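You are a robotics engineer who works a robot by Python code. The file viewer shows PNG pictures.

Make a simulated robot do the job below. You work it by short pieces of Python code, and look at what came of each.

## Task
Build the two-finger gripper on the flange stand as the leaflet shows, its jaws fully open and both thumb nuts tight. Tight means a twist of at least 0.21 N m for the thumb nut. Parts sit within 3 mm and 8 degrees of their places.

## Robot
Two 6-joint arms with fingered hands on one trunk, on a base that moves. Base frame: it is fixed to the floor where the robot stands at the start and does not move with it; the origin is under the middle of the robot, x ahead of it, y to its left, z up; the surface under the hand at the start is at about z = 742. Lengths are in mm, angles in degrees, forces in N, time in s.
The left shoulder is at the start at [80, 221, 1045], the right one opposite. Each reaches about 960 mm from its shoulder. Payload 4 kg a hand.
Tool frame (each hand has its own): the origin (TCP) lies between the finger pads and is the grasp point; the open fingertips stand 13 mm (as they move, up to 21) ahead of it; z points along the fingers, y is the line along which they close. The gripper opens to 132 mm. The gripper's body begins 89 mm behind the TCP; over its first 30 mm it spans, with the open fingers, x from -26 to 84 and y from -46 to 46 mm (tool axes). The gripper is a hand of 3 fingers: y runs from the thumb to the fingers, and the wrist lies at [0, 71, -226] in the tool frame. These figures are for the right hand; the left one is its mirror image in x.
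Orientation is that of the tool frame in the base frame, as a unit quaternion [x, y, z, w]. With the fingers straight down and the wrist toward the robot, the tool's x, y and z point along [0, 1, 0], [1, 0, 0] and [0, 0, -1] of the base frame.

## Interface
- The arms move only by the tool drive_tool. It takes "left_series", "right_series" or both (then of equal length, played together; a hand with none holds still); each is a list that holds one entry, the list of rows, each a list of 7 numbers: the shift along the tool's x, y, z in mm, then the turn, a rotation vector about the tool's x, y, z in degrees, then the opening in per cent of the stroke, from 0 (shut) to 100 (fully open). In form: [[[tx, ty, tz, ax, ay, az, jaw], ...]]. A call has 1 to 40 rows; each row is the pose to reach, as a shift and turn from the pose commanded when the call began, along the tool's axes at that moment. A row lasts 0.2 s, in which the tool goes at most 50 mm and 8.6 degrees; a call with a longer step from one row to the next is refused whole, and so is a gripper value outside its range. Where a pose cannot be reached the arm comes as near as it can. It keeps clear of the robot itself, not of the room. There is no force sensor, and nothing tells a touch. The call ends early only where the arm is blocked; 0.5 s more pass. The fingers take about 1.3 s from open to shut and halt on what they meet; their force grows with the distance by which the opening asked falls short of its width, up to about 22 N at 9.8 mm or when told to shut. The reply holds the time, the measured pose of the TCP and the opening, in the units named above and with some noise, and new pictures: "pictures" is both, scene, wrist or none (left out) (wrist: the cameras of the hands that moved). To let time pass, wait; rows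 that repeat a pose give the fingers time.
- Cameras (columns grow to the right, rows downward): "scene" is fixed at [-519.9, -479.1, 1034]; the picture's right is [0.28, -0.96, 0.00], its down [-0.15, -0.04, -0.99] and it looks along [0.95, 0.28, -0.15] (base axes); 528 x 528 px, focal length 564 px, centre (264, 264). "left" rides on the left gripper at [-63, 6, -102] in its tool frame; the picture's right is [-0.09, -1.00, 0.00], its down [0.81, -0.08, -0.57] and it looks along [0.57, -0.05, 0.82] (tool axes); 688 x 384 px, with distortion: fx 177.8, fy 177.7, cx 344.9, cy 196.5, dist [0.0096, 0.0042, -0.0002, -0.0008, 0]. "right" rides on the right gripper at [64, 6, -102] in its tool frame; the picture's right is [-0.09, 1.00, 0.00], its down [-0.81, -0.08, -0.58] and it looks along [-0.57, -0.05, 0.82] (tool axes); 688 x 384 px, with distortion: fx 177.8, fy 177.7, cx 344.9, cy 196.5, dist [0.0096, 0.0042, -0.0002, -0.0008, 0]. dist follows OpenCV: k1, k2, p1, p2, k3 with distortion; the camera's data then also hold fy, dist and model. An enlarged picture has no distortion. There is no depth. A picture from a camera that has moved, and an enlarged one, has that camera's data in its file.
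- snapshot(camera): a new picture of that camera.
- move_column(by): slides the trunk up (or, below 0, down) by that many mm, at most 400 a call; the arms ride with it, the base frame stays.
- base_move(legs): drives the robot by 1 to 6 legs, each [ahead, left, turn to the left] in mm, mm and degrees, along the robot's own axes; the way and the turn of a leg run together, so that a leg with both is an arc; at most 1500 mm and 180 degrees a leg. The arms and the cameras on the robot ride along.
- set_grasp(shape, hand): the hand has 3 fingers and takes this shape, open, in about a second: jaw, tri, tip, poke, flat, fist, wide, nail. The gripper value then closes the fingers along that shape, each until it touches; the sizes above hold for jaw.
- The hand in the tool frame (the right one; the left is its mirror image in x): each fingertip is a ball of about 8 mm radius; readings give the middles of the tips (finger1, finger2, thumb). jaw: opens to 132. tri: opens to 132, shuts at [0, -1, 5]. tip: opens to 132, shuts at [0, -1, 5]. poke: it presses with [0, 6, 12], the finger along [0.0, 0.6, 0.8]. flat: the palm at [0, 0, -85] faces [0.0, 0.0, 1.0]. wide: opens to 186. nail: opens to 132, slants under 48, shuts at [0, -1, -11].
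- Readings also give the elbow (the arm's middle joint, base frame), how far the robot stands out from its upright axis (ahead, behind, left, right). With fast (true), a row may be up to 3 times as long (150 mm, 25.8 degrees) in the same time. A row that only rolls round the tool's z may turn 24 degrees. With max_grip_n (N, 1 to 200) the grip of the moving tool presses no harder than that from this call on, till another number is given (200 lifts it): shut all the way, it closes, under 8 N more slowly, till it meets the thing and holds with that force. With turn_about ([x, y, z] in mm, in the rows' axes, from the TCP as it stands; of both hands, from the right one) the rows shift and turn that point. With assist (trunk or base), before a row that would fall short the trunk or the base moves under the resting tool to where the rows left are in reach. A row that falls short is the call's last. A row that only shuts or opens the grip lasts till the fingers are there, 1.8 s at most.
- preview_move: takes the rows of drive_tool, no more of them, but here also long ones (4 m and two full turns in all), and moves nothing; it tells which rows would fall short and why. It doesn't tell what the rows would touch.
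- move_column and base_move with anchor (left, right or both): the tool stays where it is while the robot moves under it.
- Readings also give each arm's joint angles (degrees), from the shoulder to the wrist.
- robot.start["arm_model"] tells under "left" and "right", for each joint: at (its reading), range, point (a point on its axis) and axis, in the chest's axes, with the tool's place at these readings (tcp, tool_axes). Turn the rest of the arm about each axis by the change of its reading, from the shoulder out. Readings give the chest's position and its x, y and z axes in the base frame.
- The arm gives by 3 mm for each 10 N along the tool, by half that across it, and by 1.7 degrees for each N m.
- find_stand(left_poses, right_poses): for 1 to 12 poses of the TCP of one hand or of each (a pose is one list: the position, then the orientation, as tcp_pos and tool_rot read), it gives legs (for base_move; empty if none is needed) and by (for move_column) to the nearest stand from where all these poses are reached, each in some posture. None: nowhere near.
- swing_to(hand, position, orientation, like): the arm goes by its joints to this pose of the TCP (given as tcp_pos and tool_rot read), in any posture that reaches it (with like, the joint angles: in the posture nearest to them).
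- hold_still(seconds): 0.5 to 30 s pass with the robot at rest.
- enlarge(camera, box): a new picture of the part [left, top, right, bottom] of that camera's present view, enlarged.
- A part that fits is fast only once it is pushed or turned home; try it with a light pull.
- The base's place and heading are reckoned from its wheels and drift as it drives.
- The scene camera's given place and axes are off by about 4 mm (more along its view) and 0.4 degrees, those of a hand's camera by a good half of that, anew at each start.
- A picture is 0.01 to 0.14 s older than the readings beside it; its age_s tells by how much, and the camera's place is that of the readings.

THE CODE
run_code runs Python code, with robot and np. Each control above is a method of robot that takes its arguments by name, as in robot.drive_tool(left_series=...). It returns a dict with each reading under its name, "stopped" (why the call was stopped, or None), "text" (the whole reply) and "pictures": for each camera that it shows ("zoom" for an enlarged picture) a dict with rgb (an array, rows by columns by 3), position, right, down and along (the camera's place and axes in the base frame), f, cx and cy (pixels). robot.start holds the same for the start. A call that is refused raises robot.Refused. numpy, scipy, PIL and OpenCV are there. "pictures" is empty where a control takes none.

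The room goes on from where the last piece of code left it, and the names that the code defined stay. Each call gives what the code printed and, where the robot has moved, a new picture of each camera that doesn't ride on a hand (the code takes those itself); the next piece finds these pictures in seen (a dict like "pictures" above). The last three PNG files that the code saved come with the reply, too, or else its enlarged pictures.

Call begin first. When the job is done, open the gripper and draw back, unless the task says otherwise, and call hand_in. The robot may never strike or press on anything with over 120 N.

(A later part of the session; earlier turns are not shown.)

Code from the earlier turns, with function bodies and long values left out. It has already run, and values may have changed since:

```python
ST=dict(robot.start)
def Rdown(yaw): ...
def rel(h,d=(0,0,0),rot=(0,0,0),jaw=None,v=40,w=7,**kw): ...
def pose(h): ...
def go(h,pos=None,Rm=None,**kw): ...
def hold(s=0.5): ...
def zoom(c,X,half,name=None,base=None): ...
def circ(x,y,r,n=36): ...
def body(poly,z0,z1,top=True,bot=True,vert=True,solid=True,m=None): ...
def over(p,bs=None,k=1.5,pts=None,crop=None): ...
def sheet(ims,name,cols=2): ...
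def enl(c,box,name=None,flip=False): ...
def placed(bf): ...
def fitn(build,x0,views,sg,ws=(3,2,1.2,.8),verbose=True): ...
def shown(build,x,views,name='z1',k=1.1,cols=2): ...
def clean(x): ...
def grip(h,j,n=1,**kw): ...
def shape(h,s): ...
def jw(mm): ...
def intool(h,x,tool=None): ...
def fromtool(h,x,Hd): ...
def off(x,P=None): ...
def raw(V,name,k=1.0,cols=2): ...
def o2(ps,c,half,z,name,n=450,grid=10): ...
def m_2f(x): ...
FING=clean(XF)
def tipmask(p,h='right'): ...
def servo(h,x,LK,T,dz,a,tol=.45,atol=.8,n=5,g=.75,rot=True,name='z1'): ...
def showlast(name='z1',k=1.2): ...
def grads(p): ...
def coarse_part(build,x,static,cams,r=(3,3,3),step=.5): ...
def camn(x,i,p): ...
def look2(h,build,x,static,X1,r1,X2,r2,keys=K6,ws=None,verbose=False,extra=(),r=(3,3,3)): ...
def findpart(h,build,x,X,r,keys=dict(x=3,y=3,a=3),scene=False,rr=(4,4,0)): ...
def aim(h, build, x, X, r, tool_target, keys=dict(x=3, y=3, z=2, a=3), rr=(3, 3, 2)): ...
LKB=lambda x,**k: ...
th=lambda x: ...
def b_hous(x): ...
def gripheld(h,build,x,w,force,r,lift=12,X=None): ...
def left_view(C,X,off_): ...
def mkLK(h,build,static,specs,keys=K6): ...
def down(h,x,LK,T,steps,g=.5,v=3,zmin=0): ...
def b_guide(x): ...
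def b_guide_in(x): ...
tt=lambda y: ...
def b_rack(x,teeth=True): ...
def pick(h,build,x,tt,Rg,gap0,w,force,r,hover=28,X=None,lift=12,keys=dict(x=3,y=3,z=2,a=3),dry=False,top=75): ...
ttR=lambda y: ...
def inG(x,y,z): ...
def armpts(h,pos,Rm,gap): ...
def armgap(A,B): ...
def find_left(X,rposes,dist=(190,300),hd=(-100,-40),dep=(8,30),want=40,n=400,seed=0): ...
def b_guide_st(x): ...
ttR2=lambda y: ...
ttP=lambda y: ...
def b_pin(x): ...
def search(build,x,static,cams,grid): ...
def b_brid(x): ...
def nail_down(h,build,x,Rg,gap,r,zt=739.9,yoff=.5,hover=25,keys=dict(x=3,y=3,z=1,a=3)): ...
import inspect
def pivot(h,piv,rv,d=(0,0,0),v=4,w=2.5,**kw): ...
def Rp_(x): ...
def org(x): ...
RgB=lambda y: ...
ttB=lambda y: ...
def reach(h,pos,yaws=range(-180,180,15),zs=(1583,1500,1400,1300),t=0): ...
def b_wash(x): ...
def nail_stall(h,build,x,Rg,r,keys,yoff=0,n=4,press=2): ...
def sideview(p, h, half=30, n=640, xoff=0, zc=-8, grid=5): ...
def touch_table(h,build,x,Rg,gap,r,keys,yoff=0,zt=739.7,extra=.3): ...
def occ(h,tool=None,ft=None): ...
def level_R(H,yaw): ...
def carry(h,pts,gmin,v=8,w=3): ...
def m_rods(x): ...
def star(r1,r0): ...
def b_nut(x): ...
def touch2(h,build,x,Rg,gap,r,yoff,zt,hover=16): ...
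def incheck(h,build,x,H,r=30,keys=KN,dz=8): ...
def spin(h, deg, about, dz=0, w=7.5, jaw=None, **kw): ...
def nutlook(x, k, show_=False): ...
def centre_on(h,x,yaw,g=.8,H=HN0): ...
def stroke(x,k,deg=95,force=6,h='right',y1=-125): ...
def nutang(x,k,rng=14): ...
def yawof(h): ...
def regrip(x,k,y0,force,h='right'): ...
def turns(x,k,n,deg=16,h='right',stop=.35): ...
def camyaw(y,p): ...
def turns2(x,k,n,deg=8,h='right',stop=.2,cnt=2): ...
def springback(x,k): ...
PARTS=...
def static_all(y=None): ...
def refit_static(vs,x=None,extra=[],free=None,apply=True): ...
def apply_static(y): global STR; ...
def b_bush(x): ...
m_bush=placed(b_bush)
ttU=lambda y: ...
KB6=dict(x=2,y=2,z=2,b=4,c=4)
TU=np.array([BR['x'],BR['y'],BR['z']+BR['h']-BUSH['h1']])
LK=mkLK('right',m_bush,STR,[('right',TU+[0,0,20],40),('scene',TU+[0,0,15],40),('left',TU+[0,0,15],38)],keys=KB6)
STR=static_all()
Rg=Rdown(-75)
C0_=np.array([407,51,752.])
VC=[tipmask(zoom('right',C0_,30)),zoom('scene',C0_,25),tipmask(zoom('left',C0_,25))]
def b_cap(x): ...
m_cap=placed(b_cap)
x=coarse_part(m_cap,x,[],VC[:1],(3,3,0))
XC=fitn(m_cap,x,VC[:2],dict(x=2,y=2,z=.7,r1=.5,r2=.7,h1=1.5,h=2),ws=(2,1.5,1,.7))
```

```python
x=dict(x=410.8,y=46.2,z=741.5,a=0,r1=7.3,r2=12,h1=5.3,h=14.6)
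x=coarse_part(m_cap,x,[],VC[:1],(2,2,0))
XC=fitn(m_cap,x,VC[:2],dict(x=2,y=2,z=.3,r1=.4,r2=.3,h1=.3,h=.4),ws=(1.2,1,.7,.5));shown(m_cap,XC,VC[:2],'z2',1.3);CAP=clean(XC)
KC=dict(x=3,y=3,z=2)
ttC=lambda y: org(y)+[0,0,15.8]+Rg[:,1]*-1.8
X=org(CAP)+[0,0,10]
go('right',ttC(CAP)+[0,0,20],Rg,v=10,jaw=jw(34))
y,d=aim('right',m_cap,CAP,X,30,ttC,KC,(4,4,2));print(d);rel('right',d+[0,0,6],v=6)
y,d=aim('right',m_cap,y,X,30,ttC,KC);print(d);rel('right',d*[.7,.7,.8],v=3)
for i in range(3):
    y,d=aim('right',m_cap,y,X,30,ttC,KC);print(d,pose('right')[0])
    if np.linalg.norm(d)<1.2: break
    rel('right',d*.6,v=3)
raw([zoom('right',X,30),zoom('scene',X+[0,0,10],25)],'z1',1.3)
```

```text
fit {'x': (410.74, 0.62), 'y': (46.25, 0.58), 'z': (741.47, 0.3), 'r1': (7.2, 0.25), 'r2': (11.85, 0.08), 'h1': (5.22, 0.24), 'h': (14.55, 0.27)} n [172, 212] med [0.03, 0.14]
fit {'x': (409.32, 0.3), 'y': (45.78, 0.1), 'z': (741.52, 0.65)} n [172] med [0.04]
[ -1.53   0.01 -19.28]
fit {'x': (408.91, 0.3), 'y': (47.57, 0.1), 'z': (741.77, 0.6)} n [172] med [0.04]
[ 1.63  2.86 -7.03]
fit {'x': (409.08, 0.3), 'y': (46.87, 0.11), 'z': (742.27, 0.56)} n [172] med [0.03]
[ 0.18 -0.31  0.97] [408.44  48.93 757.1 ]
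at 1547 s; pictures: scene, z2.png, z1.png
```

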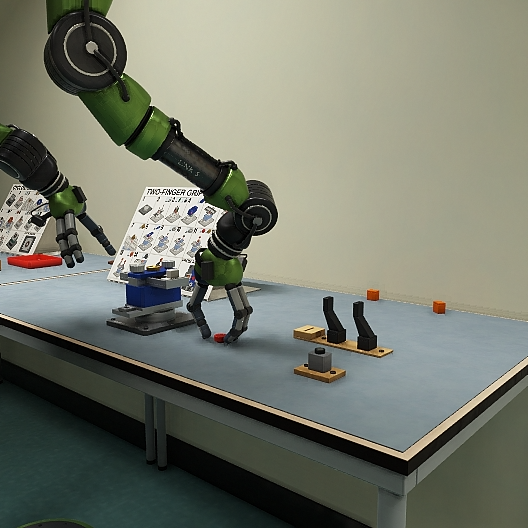

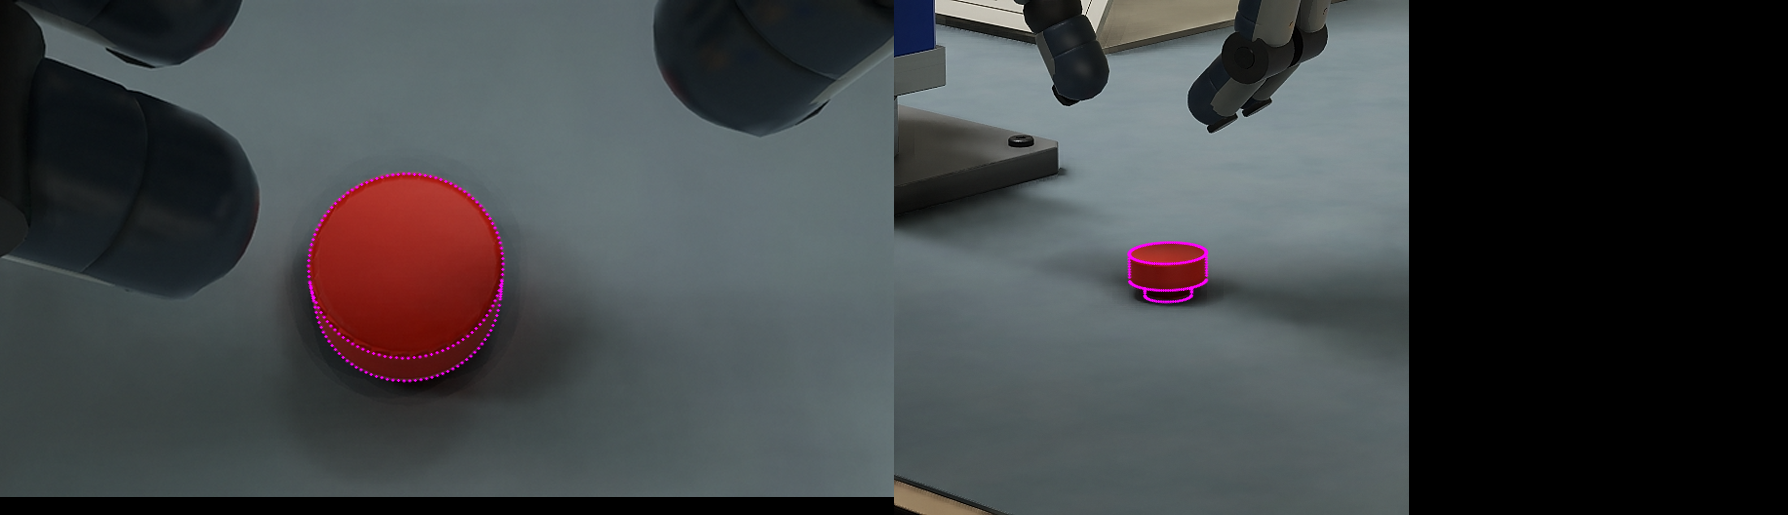

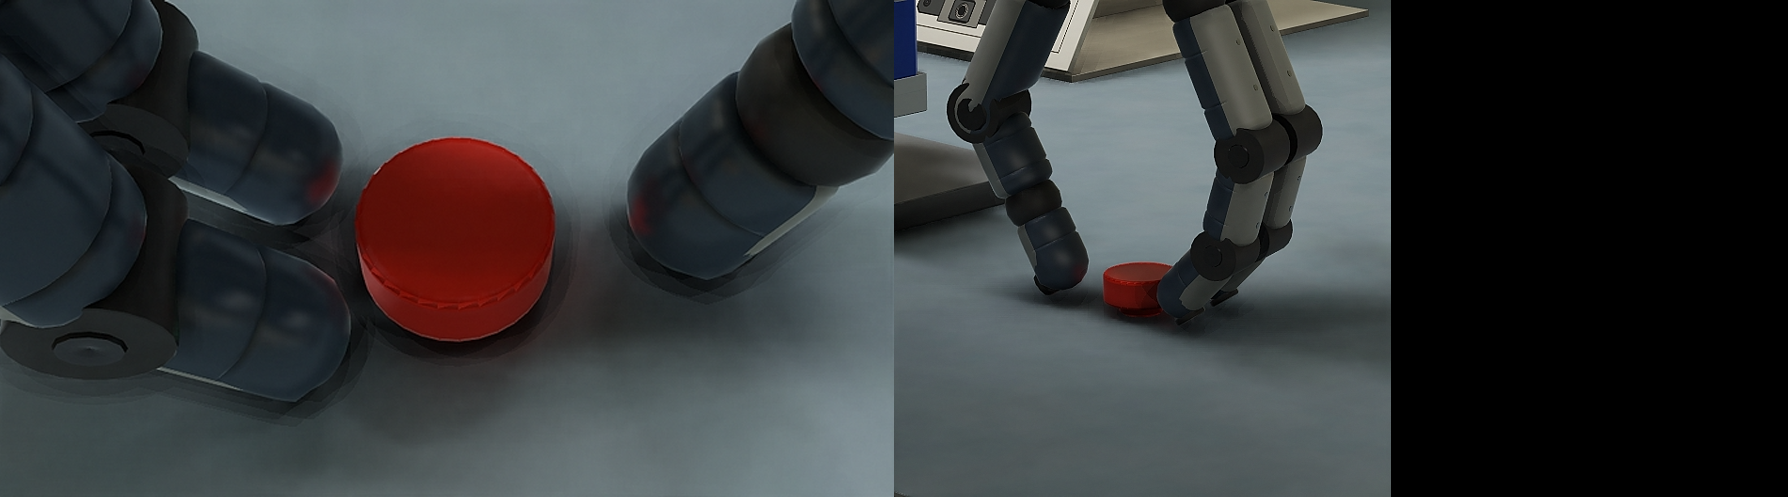

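```python
rel('right',Rg[:,1]*1.2,v=3)
grip('right',0,2,max_grip_n=6);print(ST['right_finger_gap'],ST['right_fingertips'])
rel('right',[0,0,14],v=5);hold(.5)
vs=[tipmask(zoom('right',X+[0,0,14],30)),tipmask(zoom('scene',X+[0,0,20],25))]
y=coarse_part(m_cap,dict(y,z=755,b=0,c=0),[],vs[:1],(3,3,3));y=fitn(m_cap,y,vs,KB6,ws=(1.5,1,.7,.5));shown(m_cap,y,vs,'z1',1.3);xc=clean(y);Hc=intool('right',xc);print(Hc[0],Hc[1][:,2])
```

```text
16.3 [[11.5, 15.4, 5.1], [-12.5, 18.1, 5.4], [-0.3, -16.1, 3.7]]
fit {'x': (409.93, 0.77), 'y': (46.47, 0.64), 'z': (755.57, 0.87), 'b': (0.34, 1.3), 'c': (0.17, 1.53)} n [115, 48] med [0.02, 0.2]
[ 0.16  1.55 16.63] [ 0.01  0.   -1.  ]
at 1550 s; pictures: scene, z1.png
```

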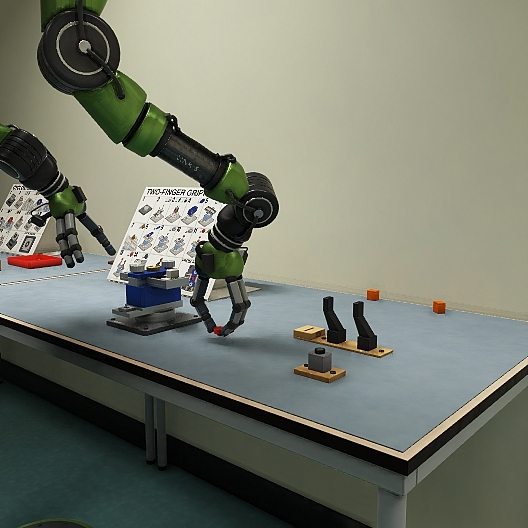

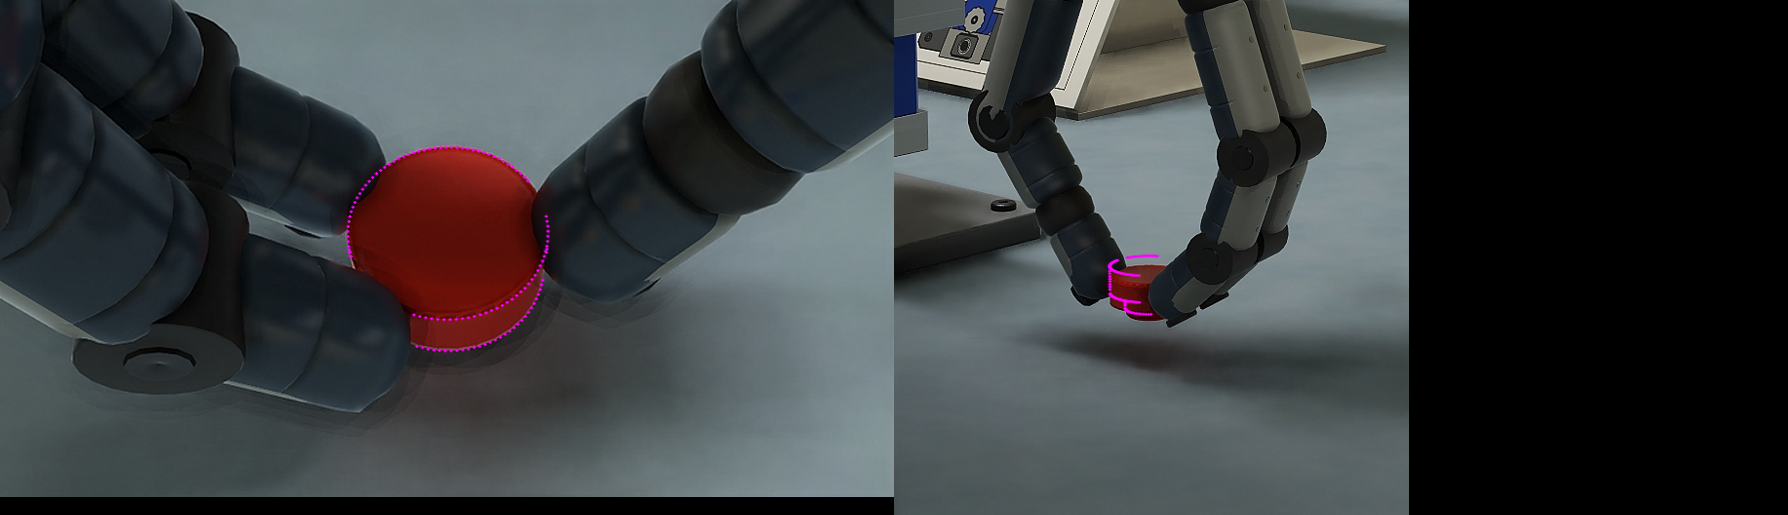

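```python
BU=PARTS['bu'][1];TC=np.array([BU['x'],BU['y'],BU['z']+BU['h']-CAP['h1']]);print(TC)
Rc_=Rdown(-82)
carry('right',[([420,80,905],Rc_),(TC+[0,0,55],Rc_),(TC+[0,0,34],Rc_)],12,v=12)
LK=mkLK('right',m_cap,STR,[('right',TC+[0,0,12],38),('scene',TC+[0,0,8],38),('left',TC+[0,0,8],36)],keys=KB6)
x,f,vs=LK(fromtool('right',xc,Hc),verbose=True);print(off(x,TC));showlast(k=1.35)
```

```text
[417.23 243.05 851.87]
at [420  80 905] gap 16.5
at [417. 243. 907.] gap 16.5
at [417. 243. 886.] gap 16.5
fit {'x': (417.82, 0.26), 'y': (240.75, 0.21), 'z': (868.24, 0.14), 'b': (0.32, 0.88), 'c': (0.24, 0.79)} n [593, 1474, 1199] med [0.11, 0.16, 0.13]
  cam shifts [array([ 0.79, -0.63, -1.27]), array([ 0.79,  0.14, -0.17]), array([-1.21,  0.52, -0.89])]
(array([ 0.59, -2.3 , 16.37]), array([-7.38,  0.32,  0.24]))
at 1558 s; pictures: scene, z1.png
```

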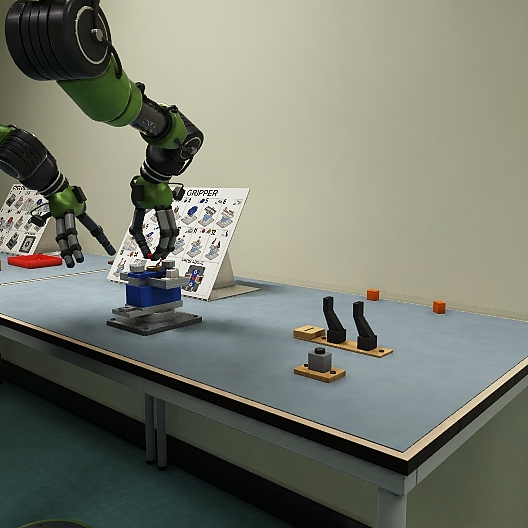

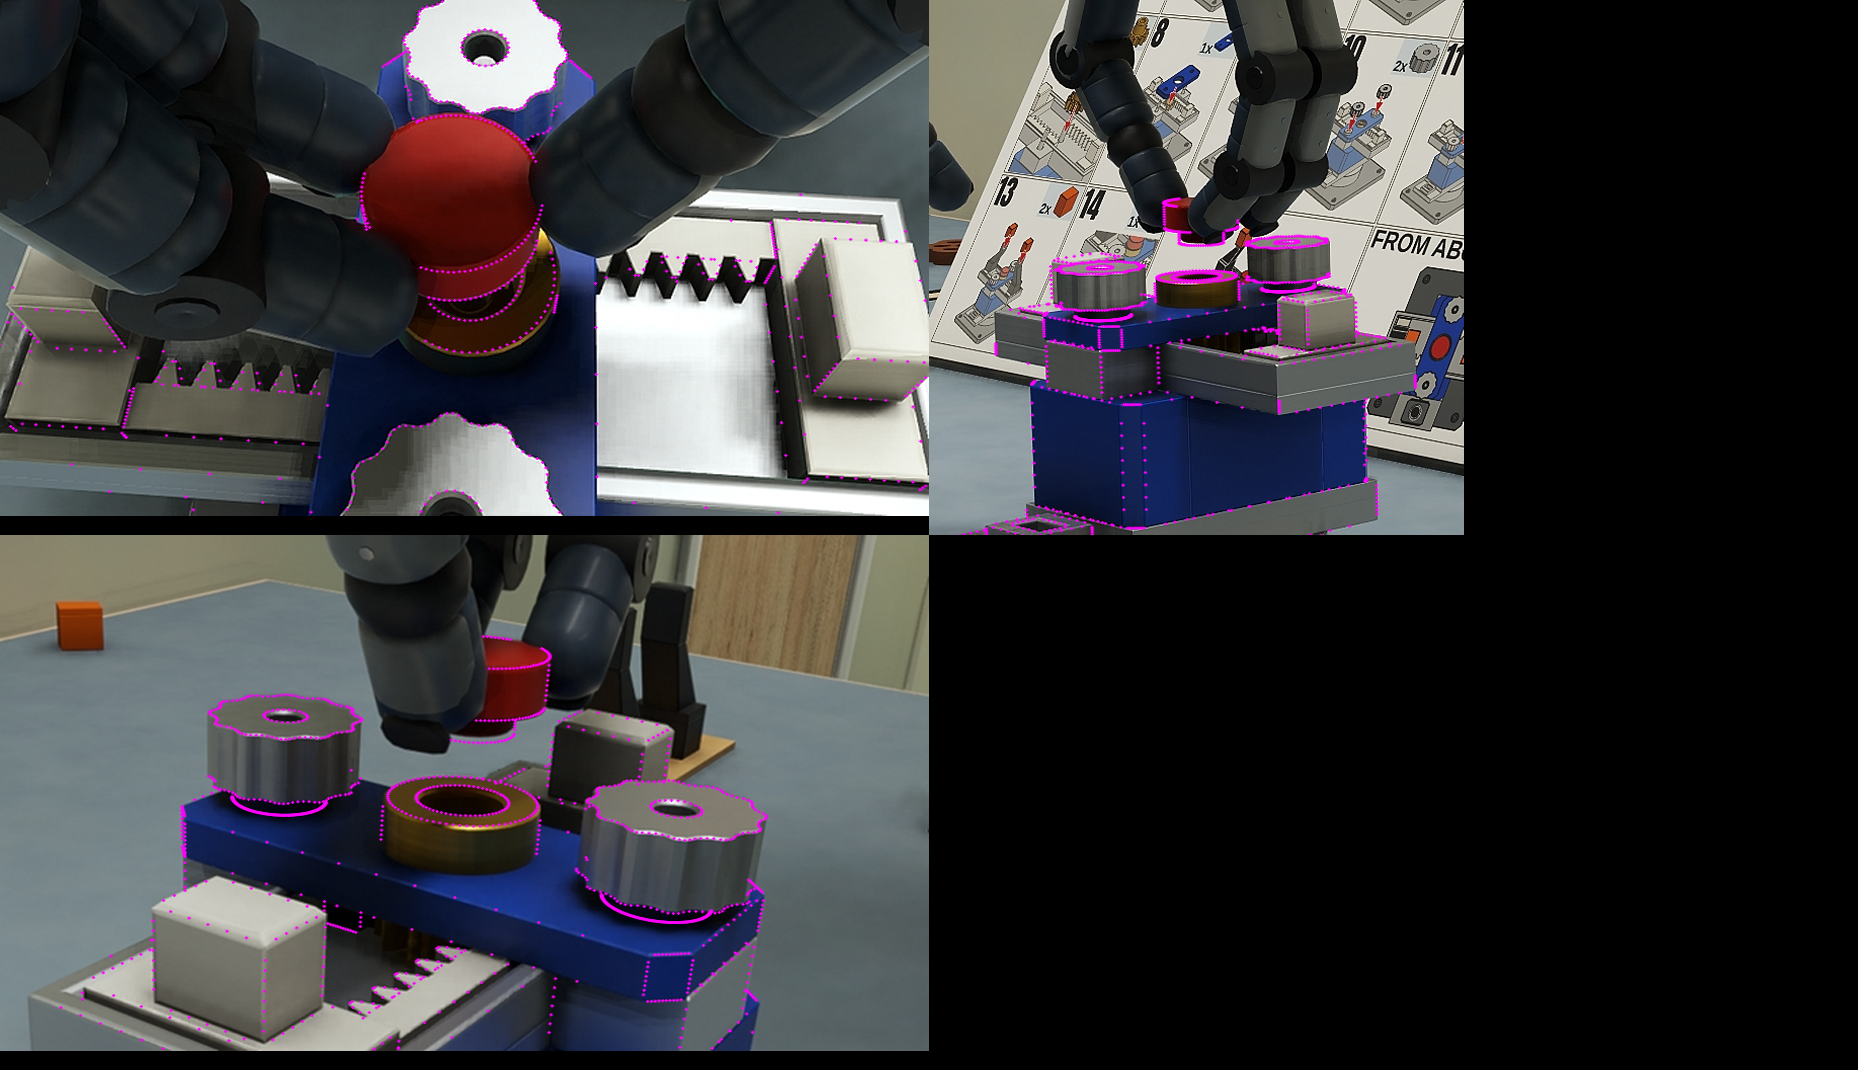

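```python
x=servo('right',clean(x),LK,TC,7,x['a'],tol=.45,atol=1.6,rot=True,g=.55)
x=down('right',x,LK,TC,[2,2,1.5,1.5],zmin=0);showlast(k=1.35);print(ST['right_fingertips'])
```

```text
servo [ 0.19 -1.51  6.5 ] [-7.38 -1.25  1.4 ]
servo [ 0.63 -0.    6.93] [-7.37 -0.4   0.77]
servo [ 0.63 -0.05  6.95] [-7.37 -0.63  0.71]
servo [ 0.41 -0.26  6.69] [-7.37 -0.43  0.82]
servo [ 0.38 -0.34  7.07] [-7.37 -1.06  1.18]
down 2 [-0.37 -0.98  5.14] [-7.37 -0.27  0.97] tcp [418.19 245.06 876.3 ] gap 16.5
down 2 [0.05 0.64 2.94] [-7.37 -0.07  1.82] tcp [419.1  246.46 871.9 ] gap 16.0
down 1.5 [-0.16  0.16  2.25] [-7.37  1.04  2.86] tcp [419.47 246.62 872.  ] gap 14.5
down 1.5 [-0.42  0.23  1.85] [-7.37  2.25  3.01] tcp [419.59 246.35 871.8 ] gap 13.3
[[11.0, 12.8, 3.7], [-12.2, 14.8, 2.9], [-0.5, -12.1, 3.3]]
at 1563 s; pictures: scene, z1.png
```

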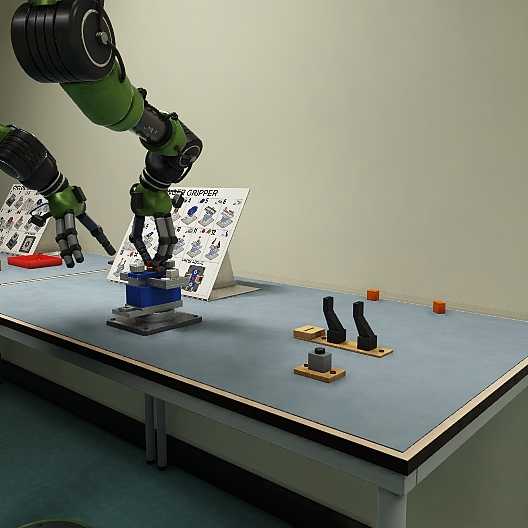

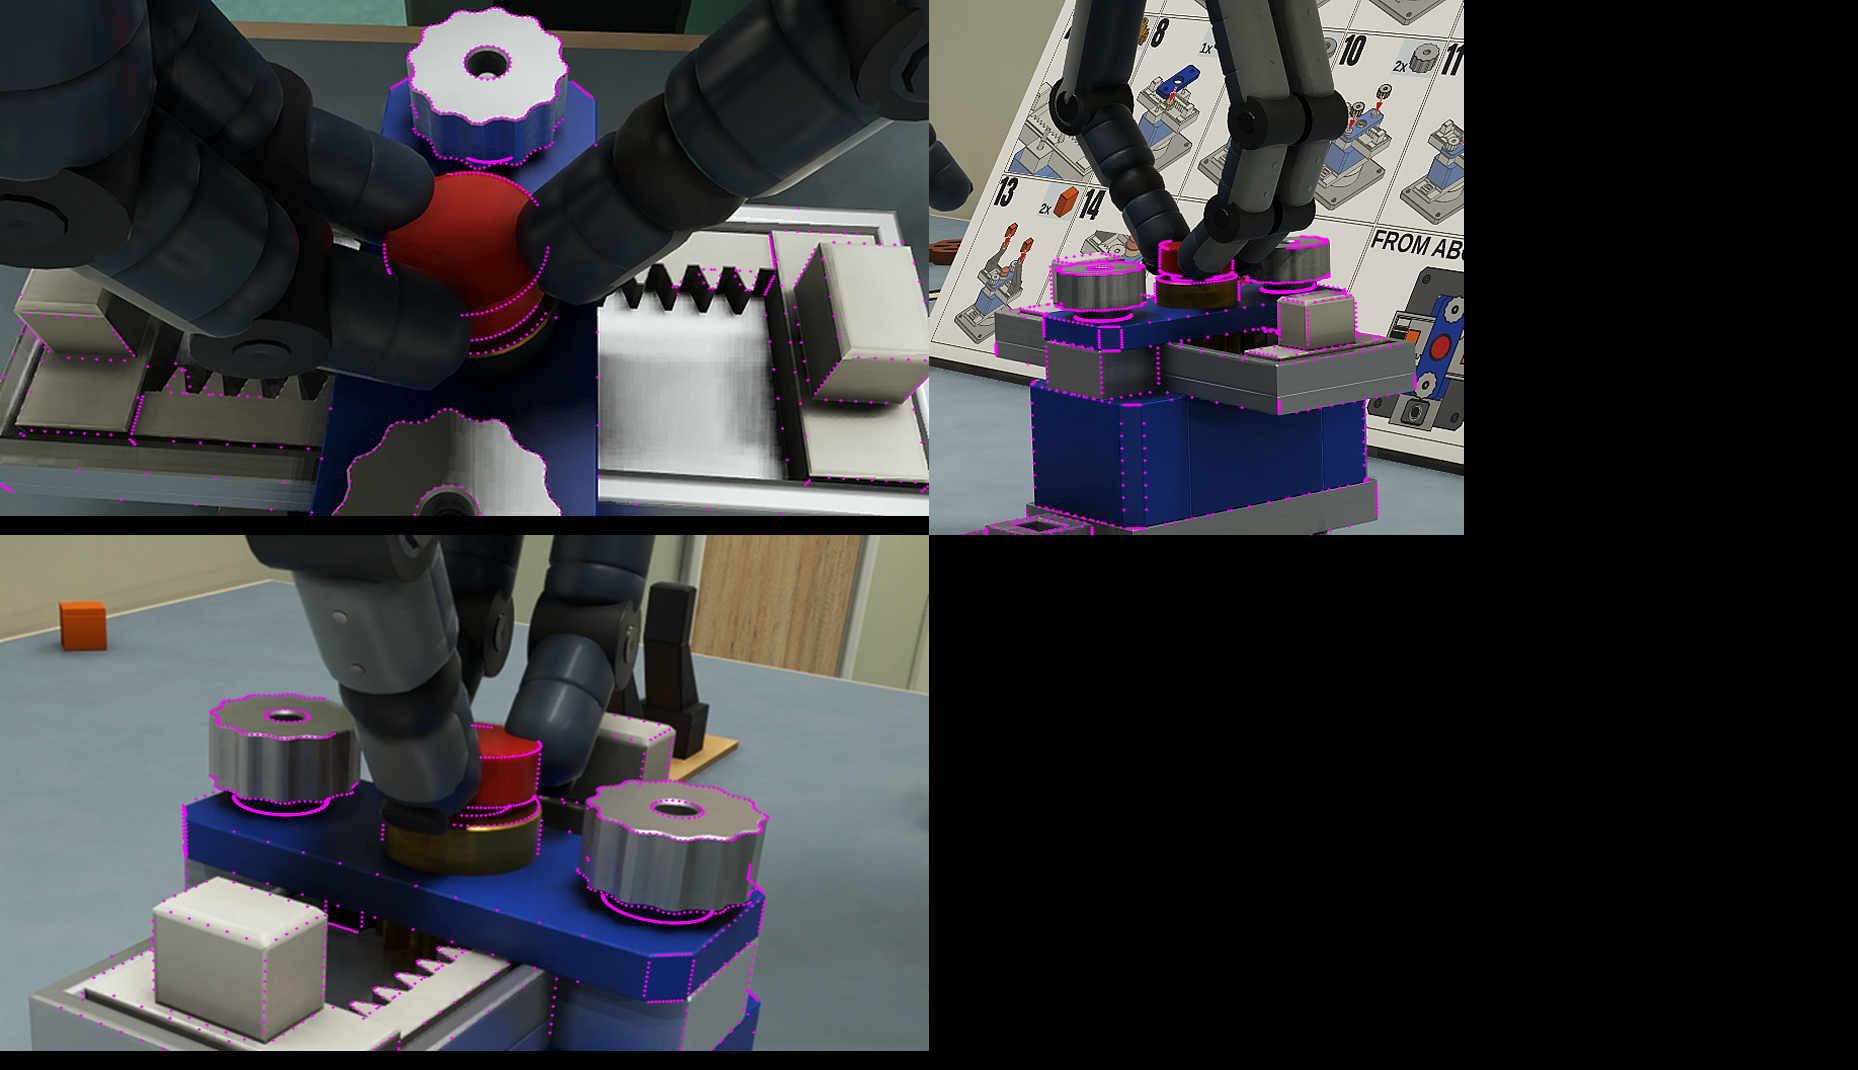

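```python
grip('right',jw(34),3);rel('right',[0,0,25],v=8)
x,f,vs=LK(dict(x,b=0,c=0));print(off(x,TC));showlast(k=1.35);xc=clean(x)
rel('right',[0,0,15],v=10)
shape('right','nail');grip('right',0,3,max_grip_n=200);print(ST['right_fingertips'])
go('right',org(xc)+[0,0,CAP['h']+6],Rdown(-70),v=6);hold(.5)
raw([zoom('right',TC+[0,0,16],30),zoom('scene',TC+[0,0,16],30),zoom('left',TC+[0,0,16],28)],'z2',1.3)
```

```text
(array([ 0.12, -0.16,  0.25]), array([-7.37, -0.35, -0.35]))
[[11.7, 4.4, -13.2], [-12.2, 1.6, -12.5], [0.2, -1.8, -15.1]]
at 1576 s; pictures: scene, z1.png, z2.png
```

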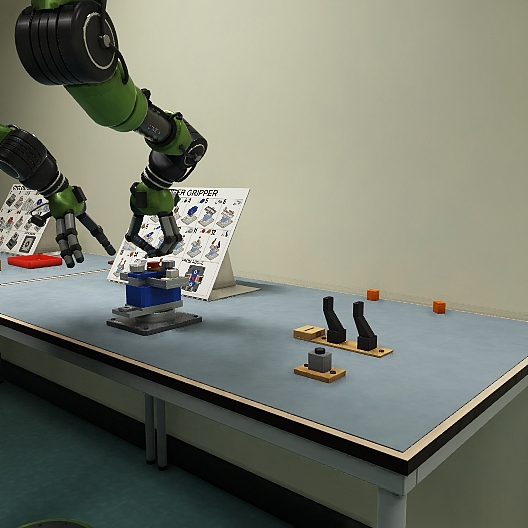

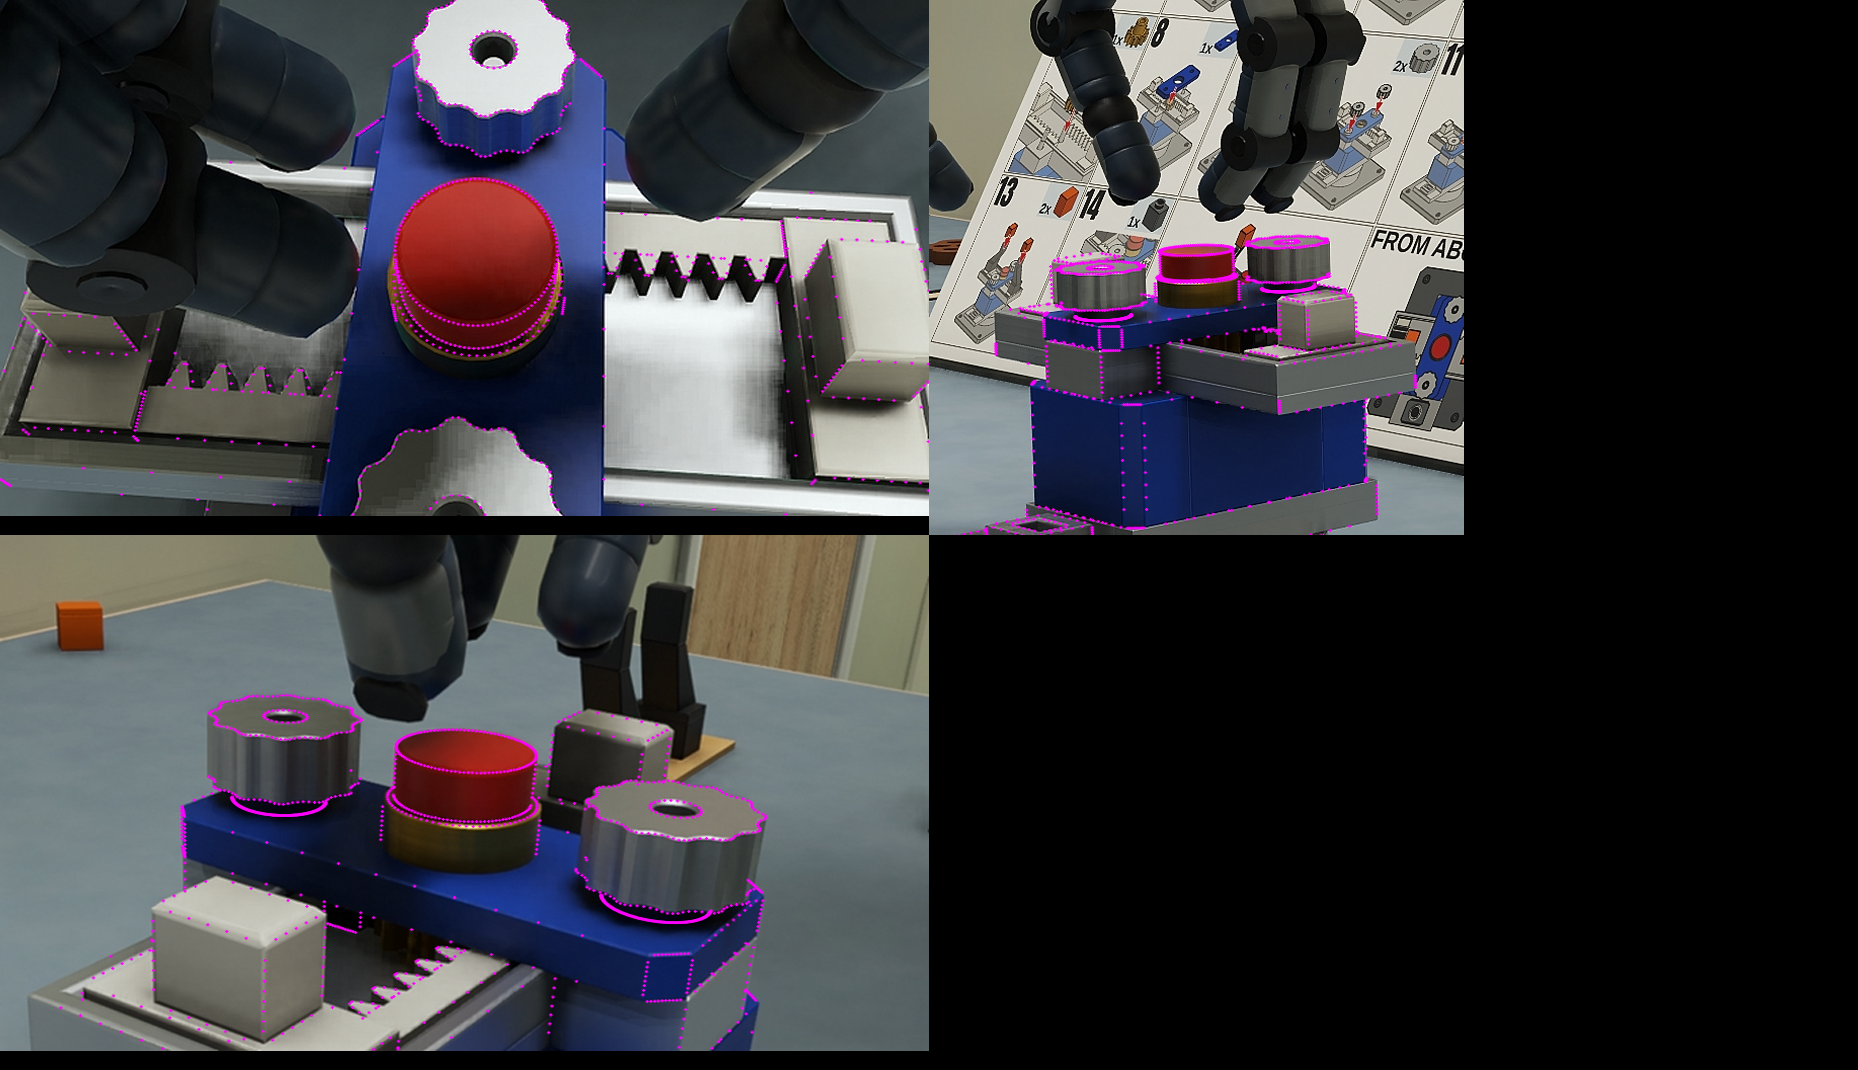

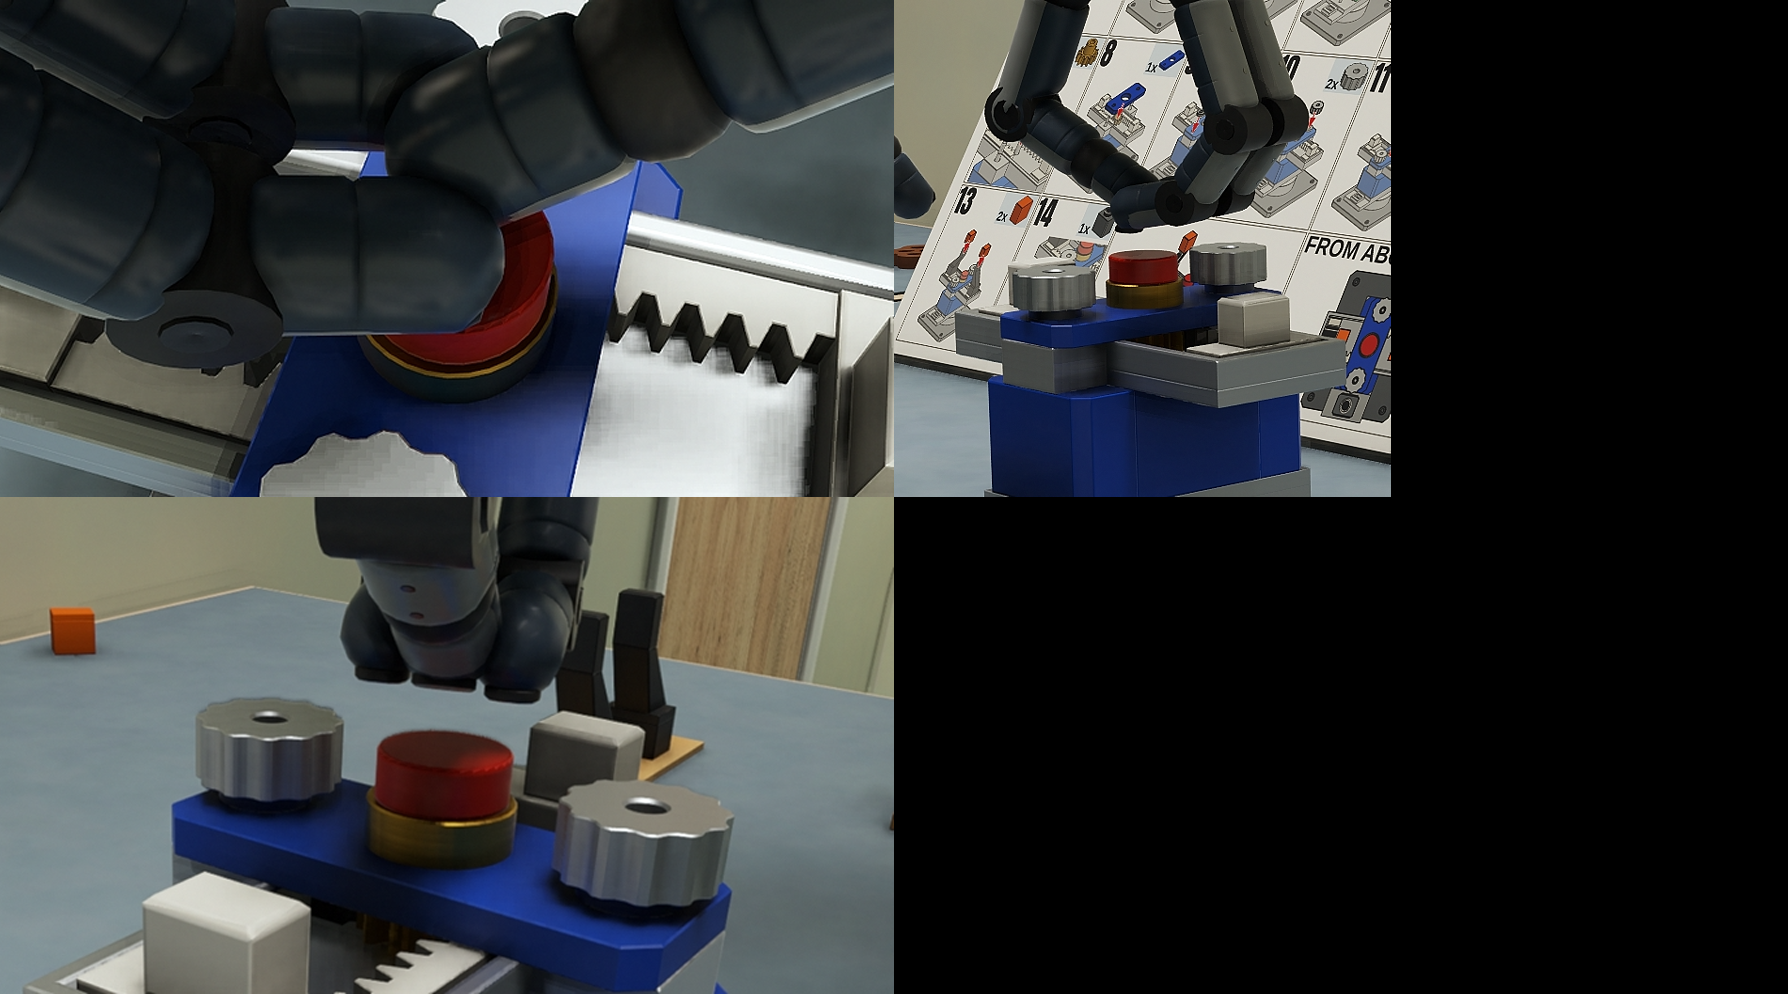

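```python
rel('right',[0,0,-8],v=3)
for i in range(4):
    rel('right',[0,0,-2],v=2);print(pose('right')[0],ST['right_fingertips'])
raw([zoom('scene',TC+[0,0,16],30),zoom('left',TC+[0,0,16],28)],'z2',1.3)
rel('right',[0,0,40],v=8)
shape('right','jaw');grip('right',jw(45))
go('right',TC+[0,0,55],Rdown(-82),v=10)
x,f,vs=LK(xc);print(off(x,TC));showlast(k=1.35)
```

```text
[417.87 242.62 864.2 ] [[11.7, 4.4, -13.2], [-12.2, 1.6, -12.5], [0.2, -1.8, -15.1]]
[418.5  242.68 862.6 ] [[11.7, 4.4, -13.2], [-12.2, 1.6, -12.5], [0.2, -1.8, -15.1]]
[418.46 242.77 862.3 ] [[11.7, 4.4, -13.2], [-11.8, 2.7, -13.4], [0.3, -1.5, -14.4]]
[419.06 242.16 862.1 ] [[11.7, 4.4, -13.2], [-11.8, 2.7, -13.4], [0.3, -1.5, -14.4]]
(array([ 0.19, -0.29,  0.38]), array([-7.37, -0.16,  0.01]))
at 1588 s; pictures: scene, z2.png, z1.png
```

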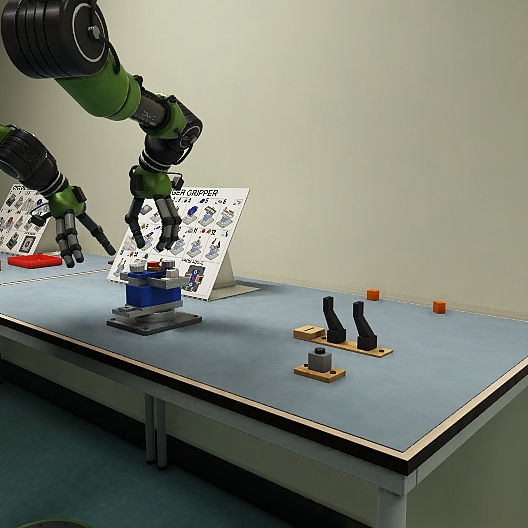

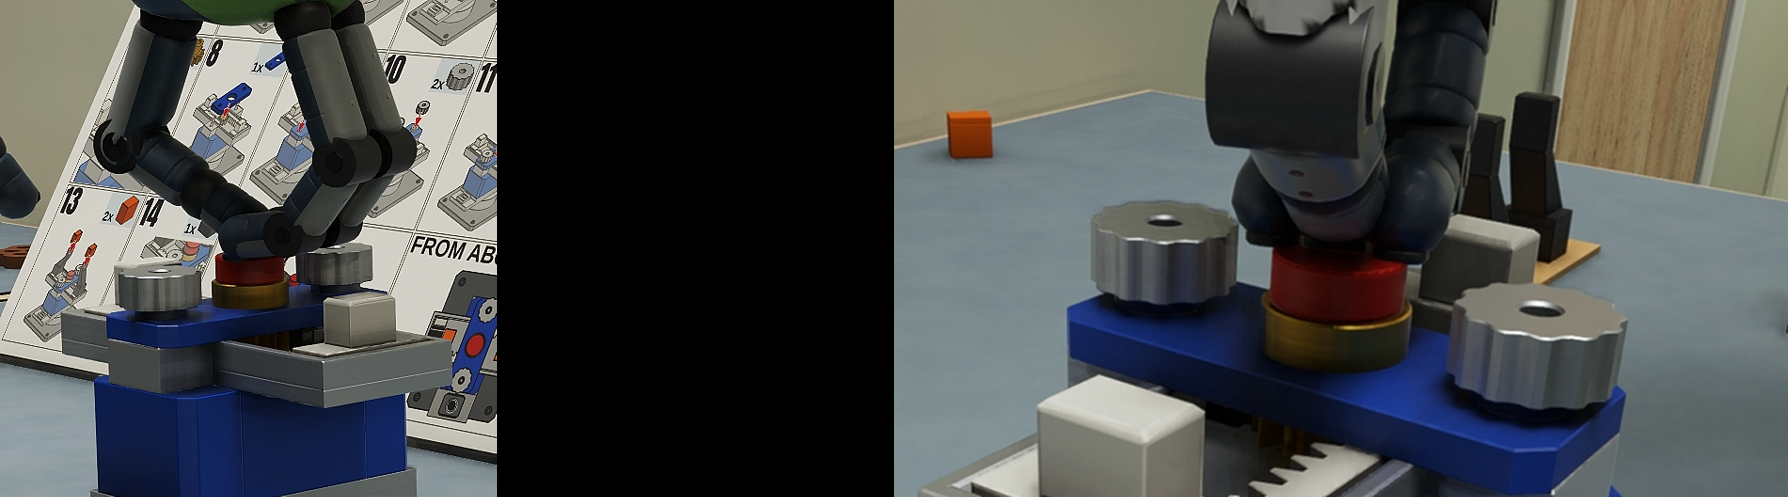

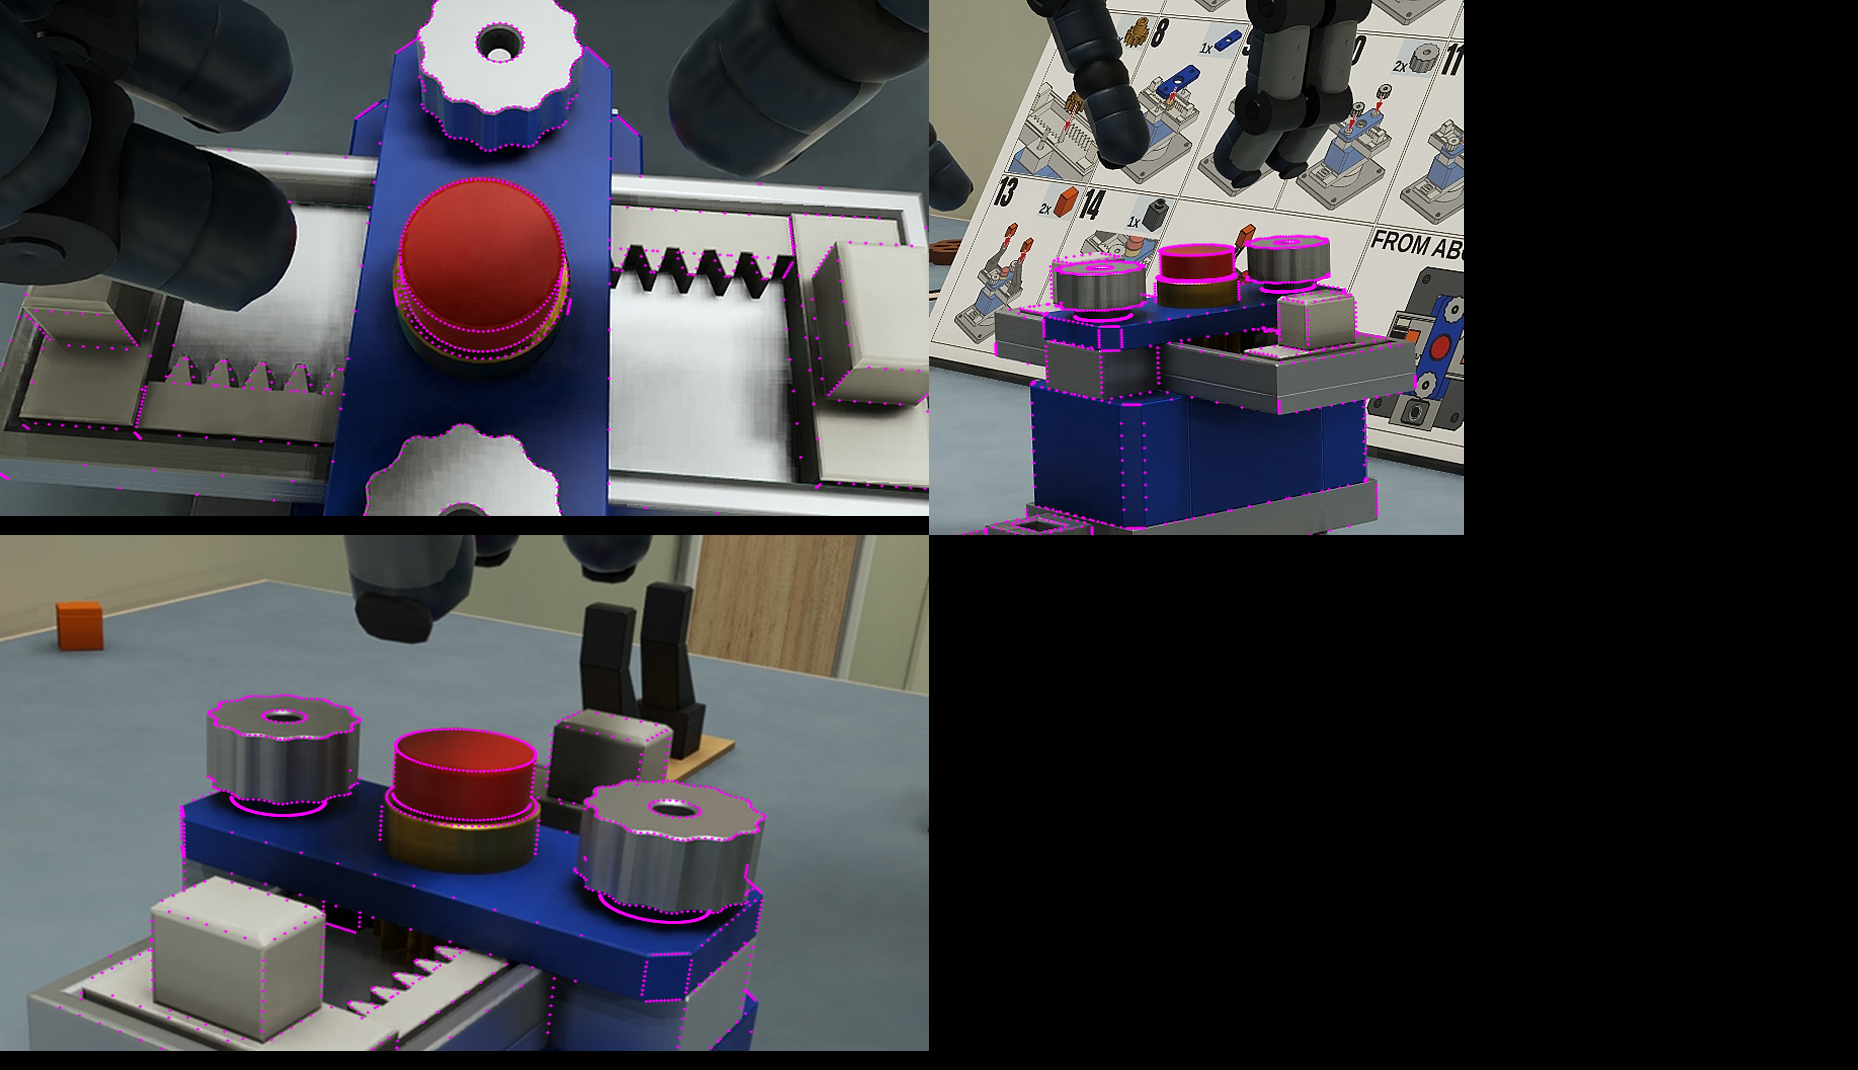

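```python
PARTS['ca']=[m_cap,clean(dict(x,b=0,c=0))];STR=static_all()
go('right',[520,40,950],Rdown(-90),v=30);hold(.5)
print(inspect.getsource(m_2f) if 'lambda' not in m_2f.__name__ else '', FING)
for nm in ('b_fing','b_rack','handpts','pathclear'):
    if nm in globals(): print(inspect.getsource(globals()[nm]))
sheet([over(enl('scene',b,None,False),k=1.25) for b in ([190,226,246,282],[150,250,206,306],[106,244,162,300])],'z1',3)
```

```text
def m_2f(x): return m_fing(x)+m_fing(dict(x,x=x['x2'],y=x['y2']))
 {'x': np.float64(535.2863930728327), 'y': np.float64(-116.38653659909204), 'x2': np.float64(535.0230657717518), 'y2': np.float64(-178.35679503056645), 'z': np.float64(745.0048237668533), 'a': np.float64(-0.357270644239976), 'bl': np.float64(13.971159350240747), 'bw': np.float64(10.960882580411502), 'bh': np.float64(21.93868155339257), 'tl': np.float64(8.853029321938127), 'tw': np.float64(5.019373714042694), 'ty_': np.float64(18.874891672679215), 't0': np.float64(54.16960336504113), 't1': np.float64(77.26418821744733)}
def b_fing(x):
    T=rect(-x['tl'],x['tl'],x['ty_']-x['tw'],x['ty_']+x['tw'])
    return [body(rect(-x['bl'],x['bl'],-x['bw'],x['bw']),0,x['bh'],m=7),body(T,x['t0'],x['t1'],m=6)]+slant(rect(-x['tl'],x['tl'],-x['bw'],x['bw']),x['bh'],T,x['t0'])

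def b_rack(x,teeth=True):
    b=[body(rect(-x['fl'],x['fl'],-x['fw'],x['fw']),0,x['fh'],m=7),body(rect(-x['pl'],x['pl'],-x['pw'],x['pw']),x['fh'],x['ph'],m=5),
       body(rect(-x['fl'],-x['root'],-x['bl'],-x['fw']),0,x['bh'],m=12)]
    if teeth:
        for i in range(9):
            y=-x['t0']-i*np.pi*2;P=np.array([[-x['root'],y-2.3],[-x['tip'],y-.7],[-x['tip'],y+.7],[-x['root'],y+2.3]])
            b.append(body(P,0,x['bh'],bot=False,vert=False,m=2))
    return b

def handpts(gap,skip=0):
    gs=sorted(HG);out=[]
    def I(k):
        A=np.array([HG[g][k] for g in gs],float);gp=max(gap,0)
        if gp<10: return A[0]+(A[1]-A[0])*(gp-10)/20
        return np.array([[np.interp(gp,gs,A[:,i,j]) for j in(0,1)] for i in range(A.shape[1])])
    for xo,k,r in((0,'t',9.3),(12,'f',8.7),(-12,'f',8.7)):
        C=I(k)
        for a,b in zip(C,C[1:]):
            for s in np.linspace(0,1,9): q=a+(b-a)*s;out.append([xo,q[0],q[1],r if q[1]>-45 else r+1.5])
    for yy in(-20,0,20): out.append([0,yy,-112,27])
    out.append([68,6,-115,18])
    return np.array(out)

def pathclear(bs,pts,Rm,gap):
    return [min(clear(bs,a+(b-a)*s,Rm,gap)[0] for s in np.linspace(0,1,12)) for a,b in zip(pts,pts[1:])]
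at 1591 s; pictures: scene, z1.png
```

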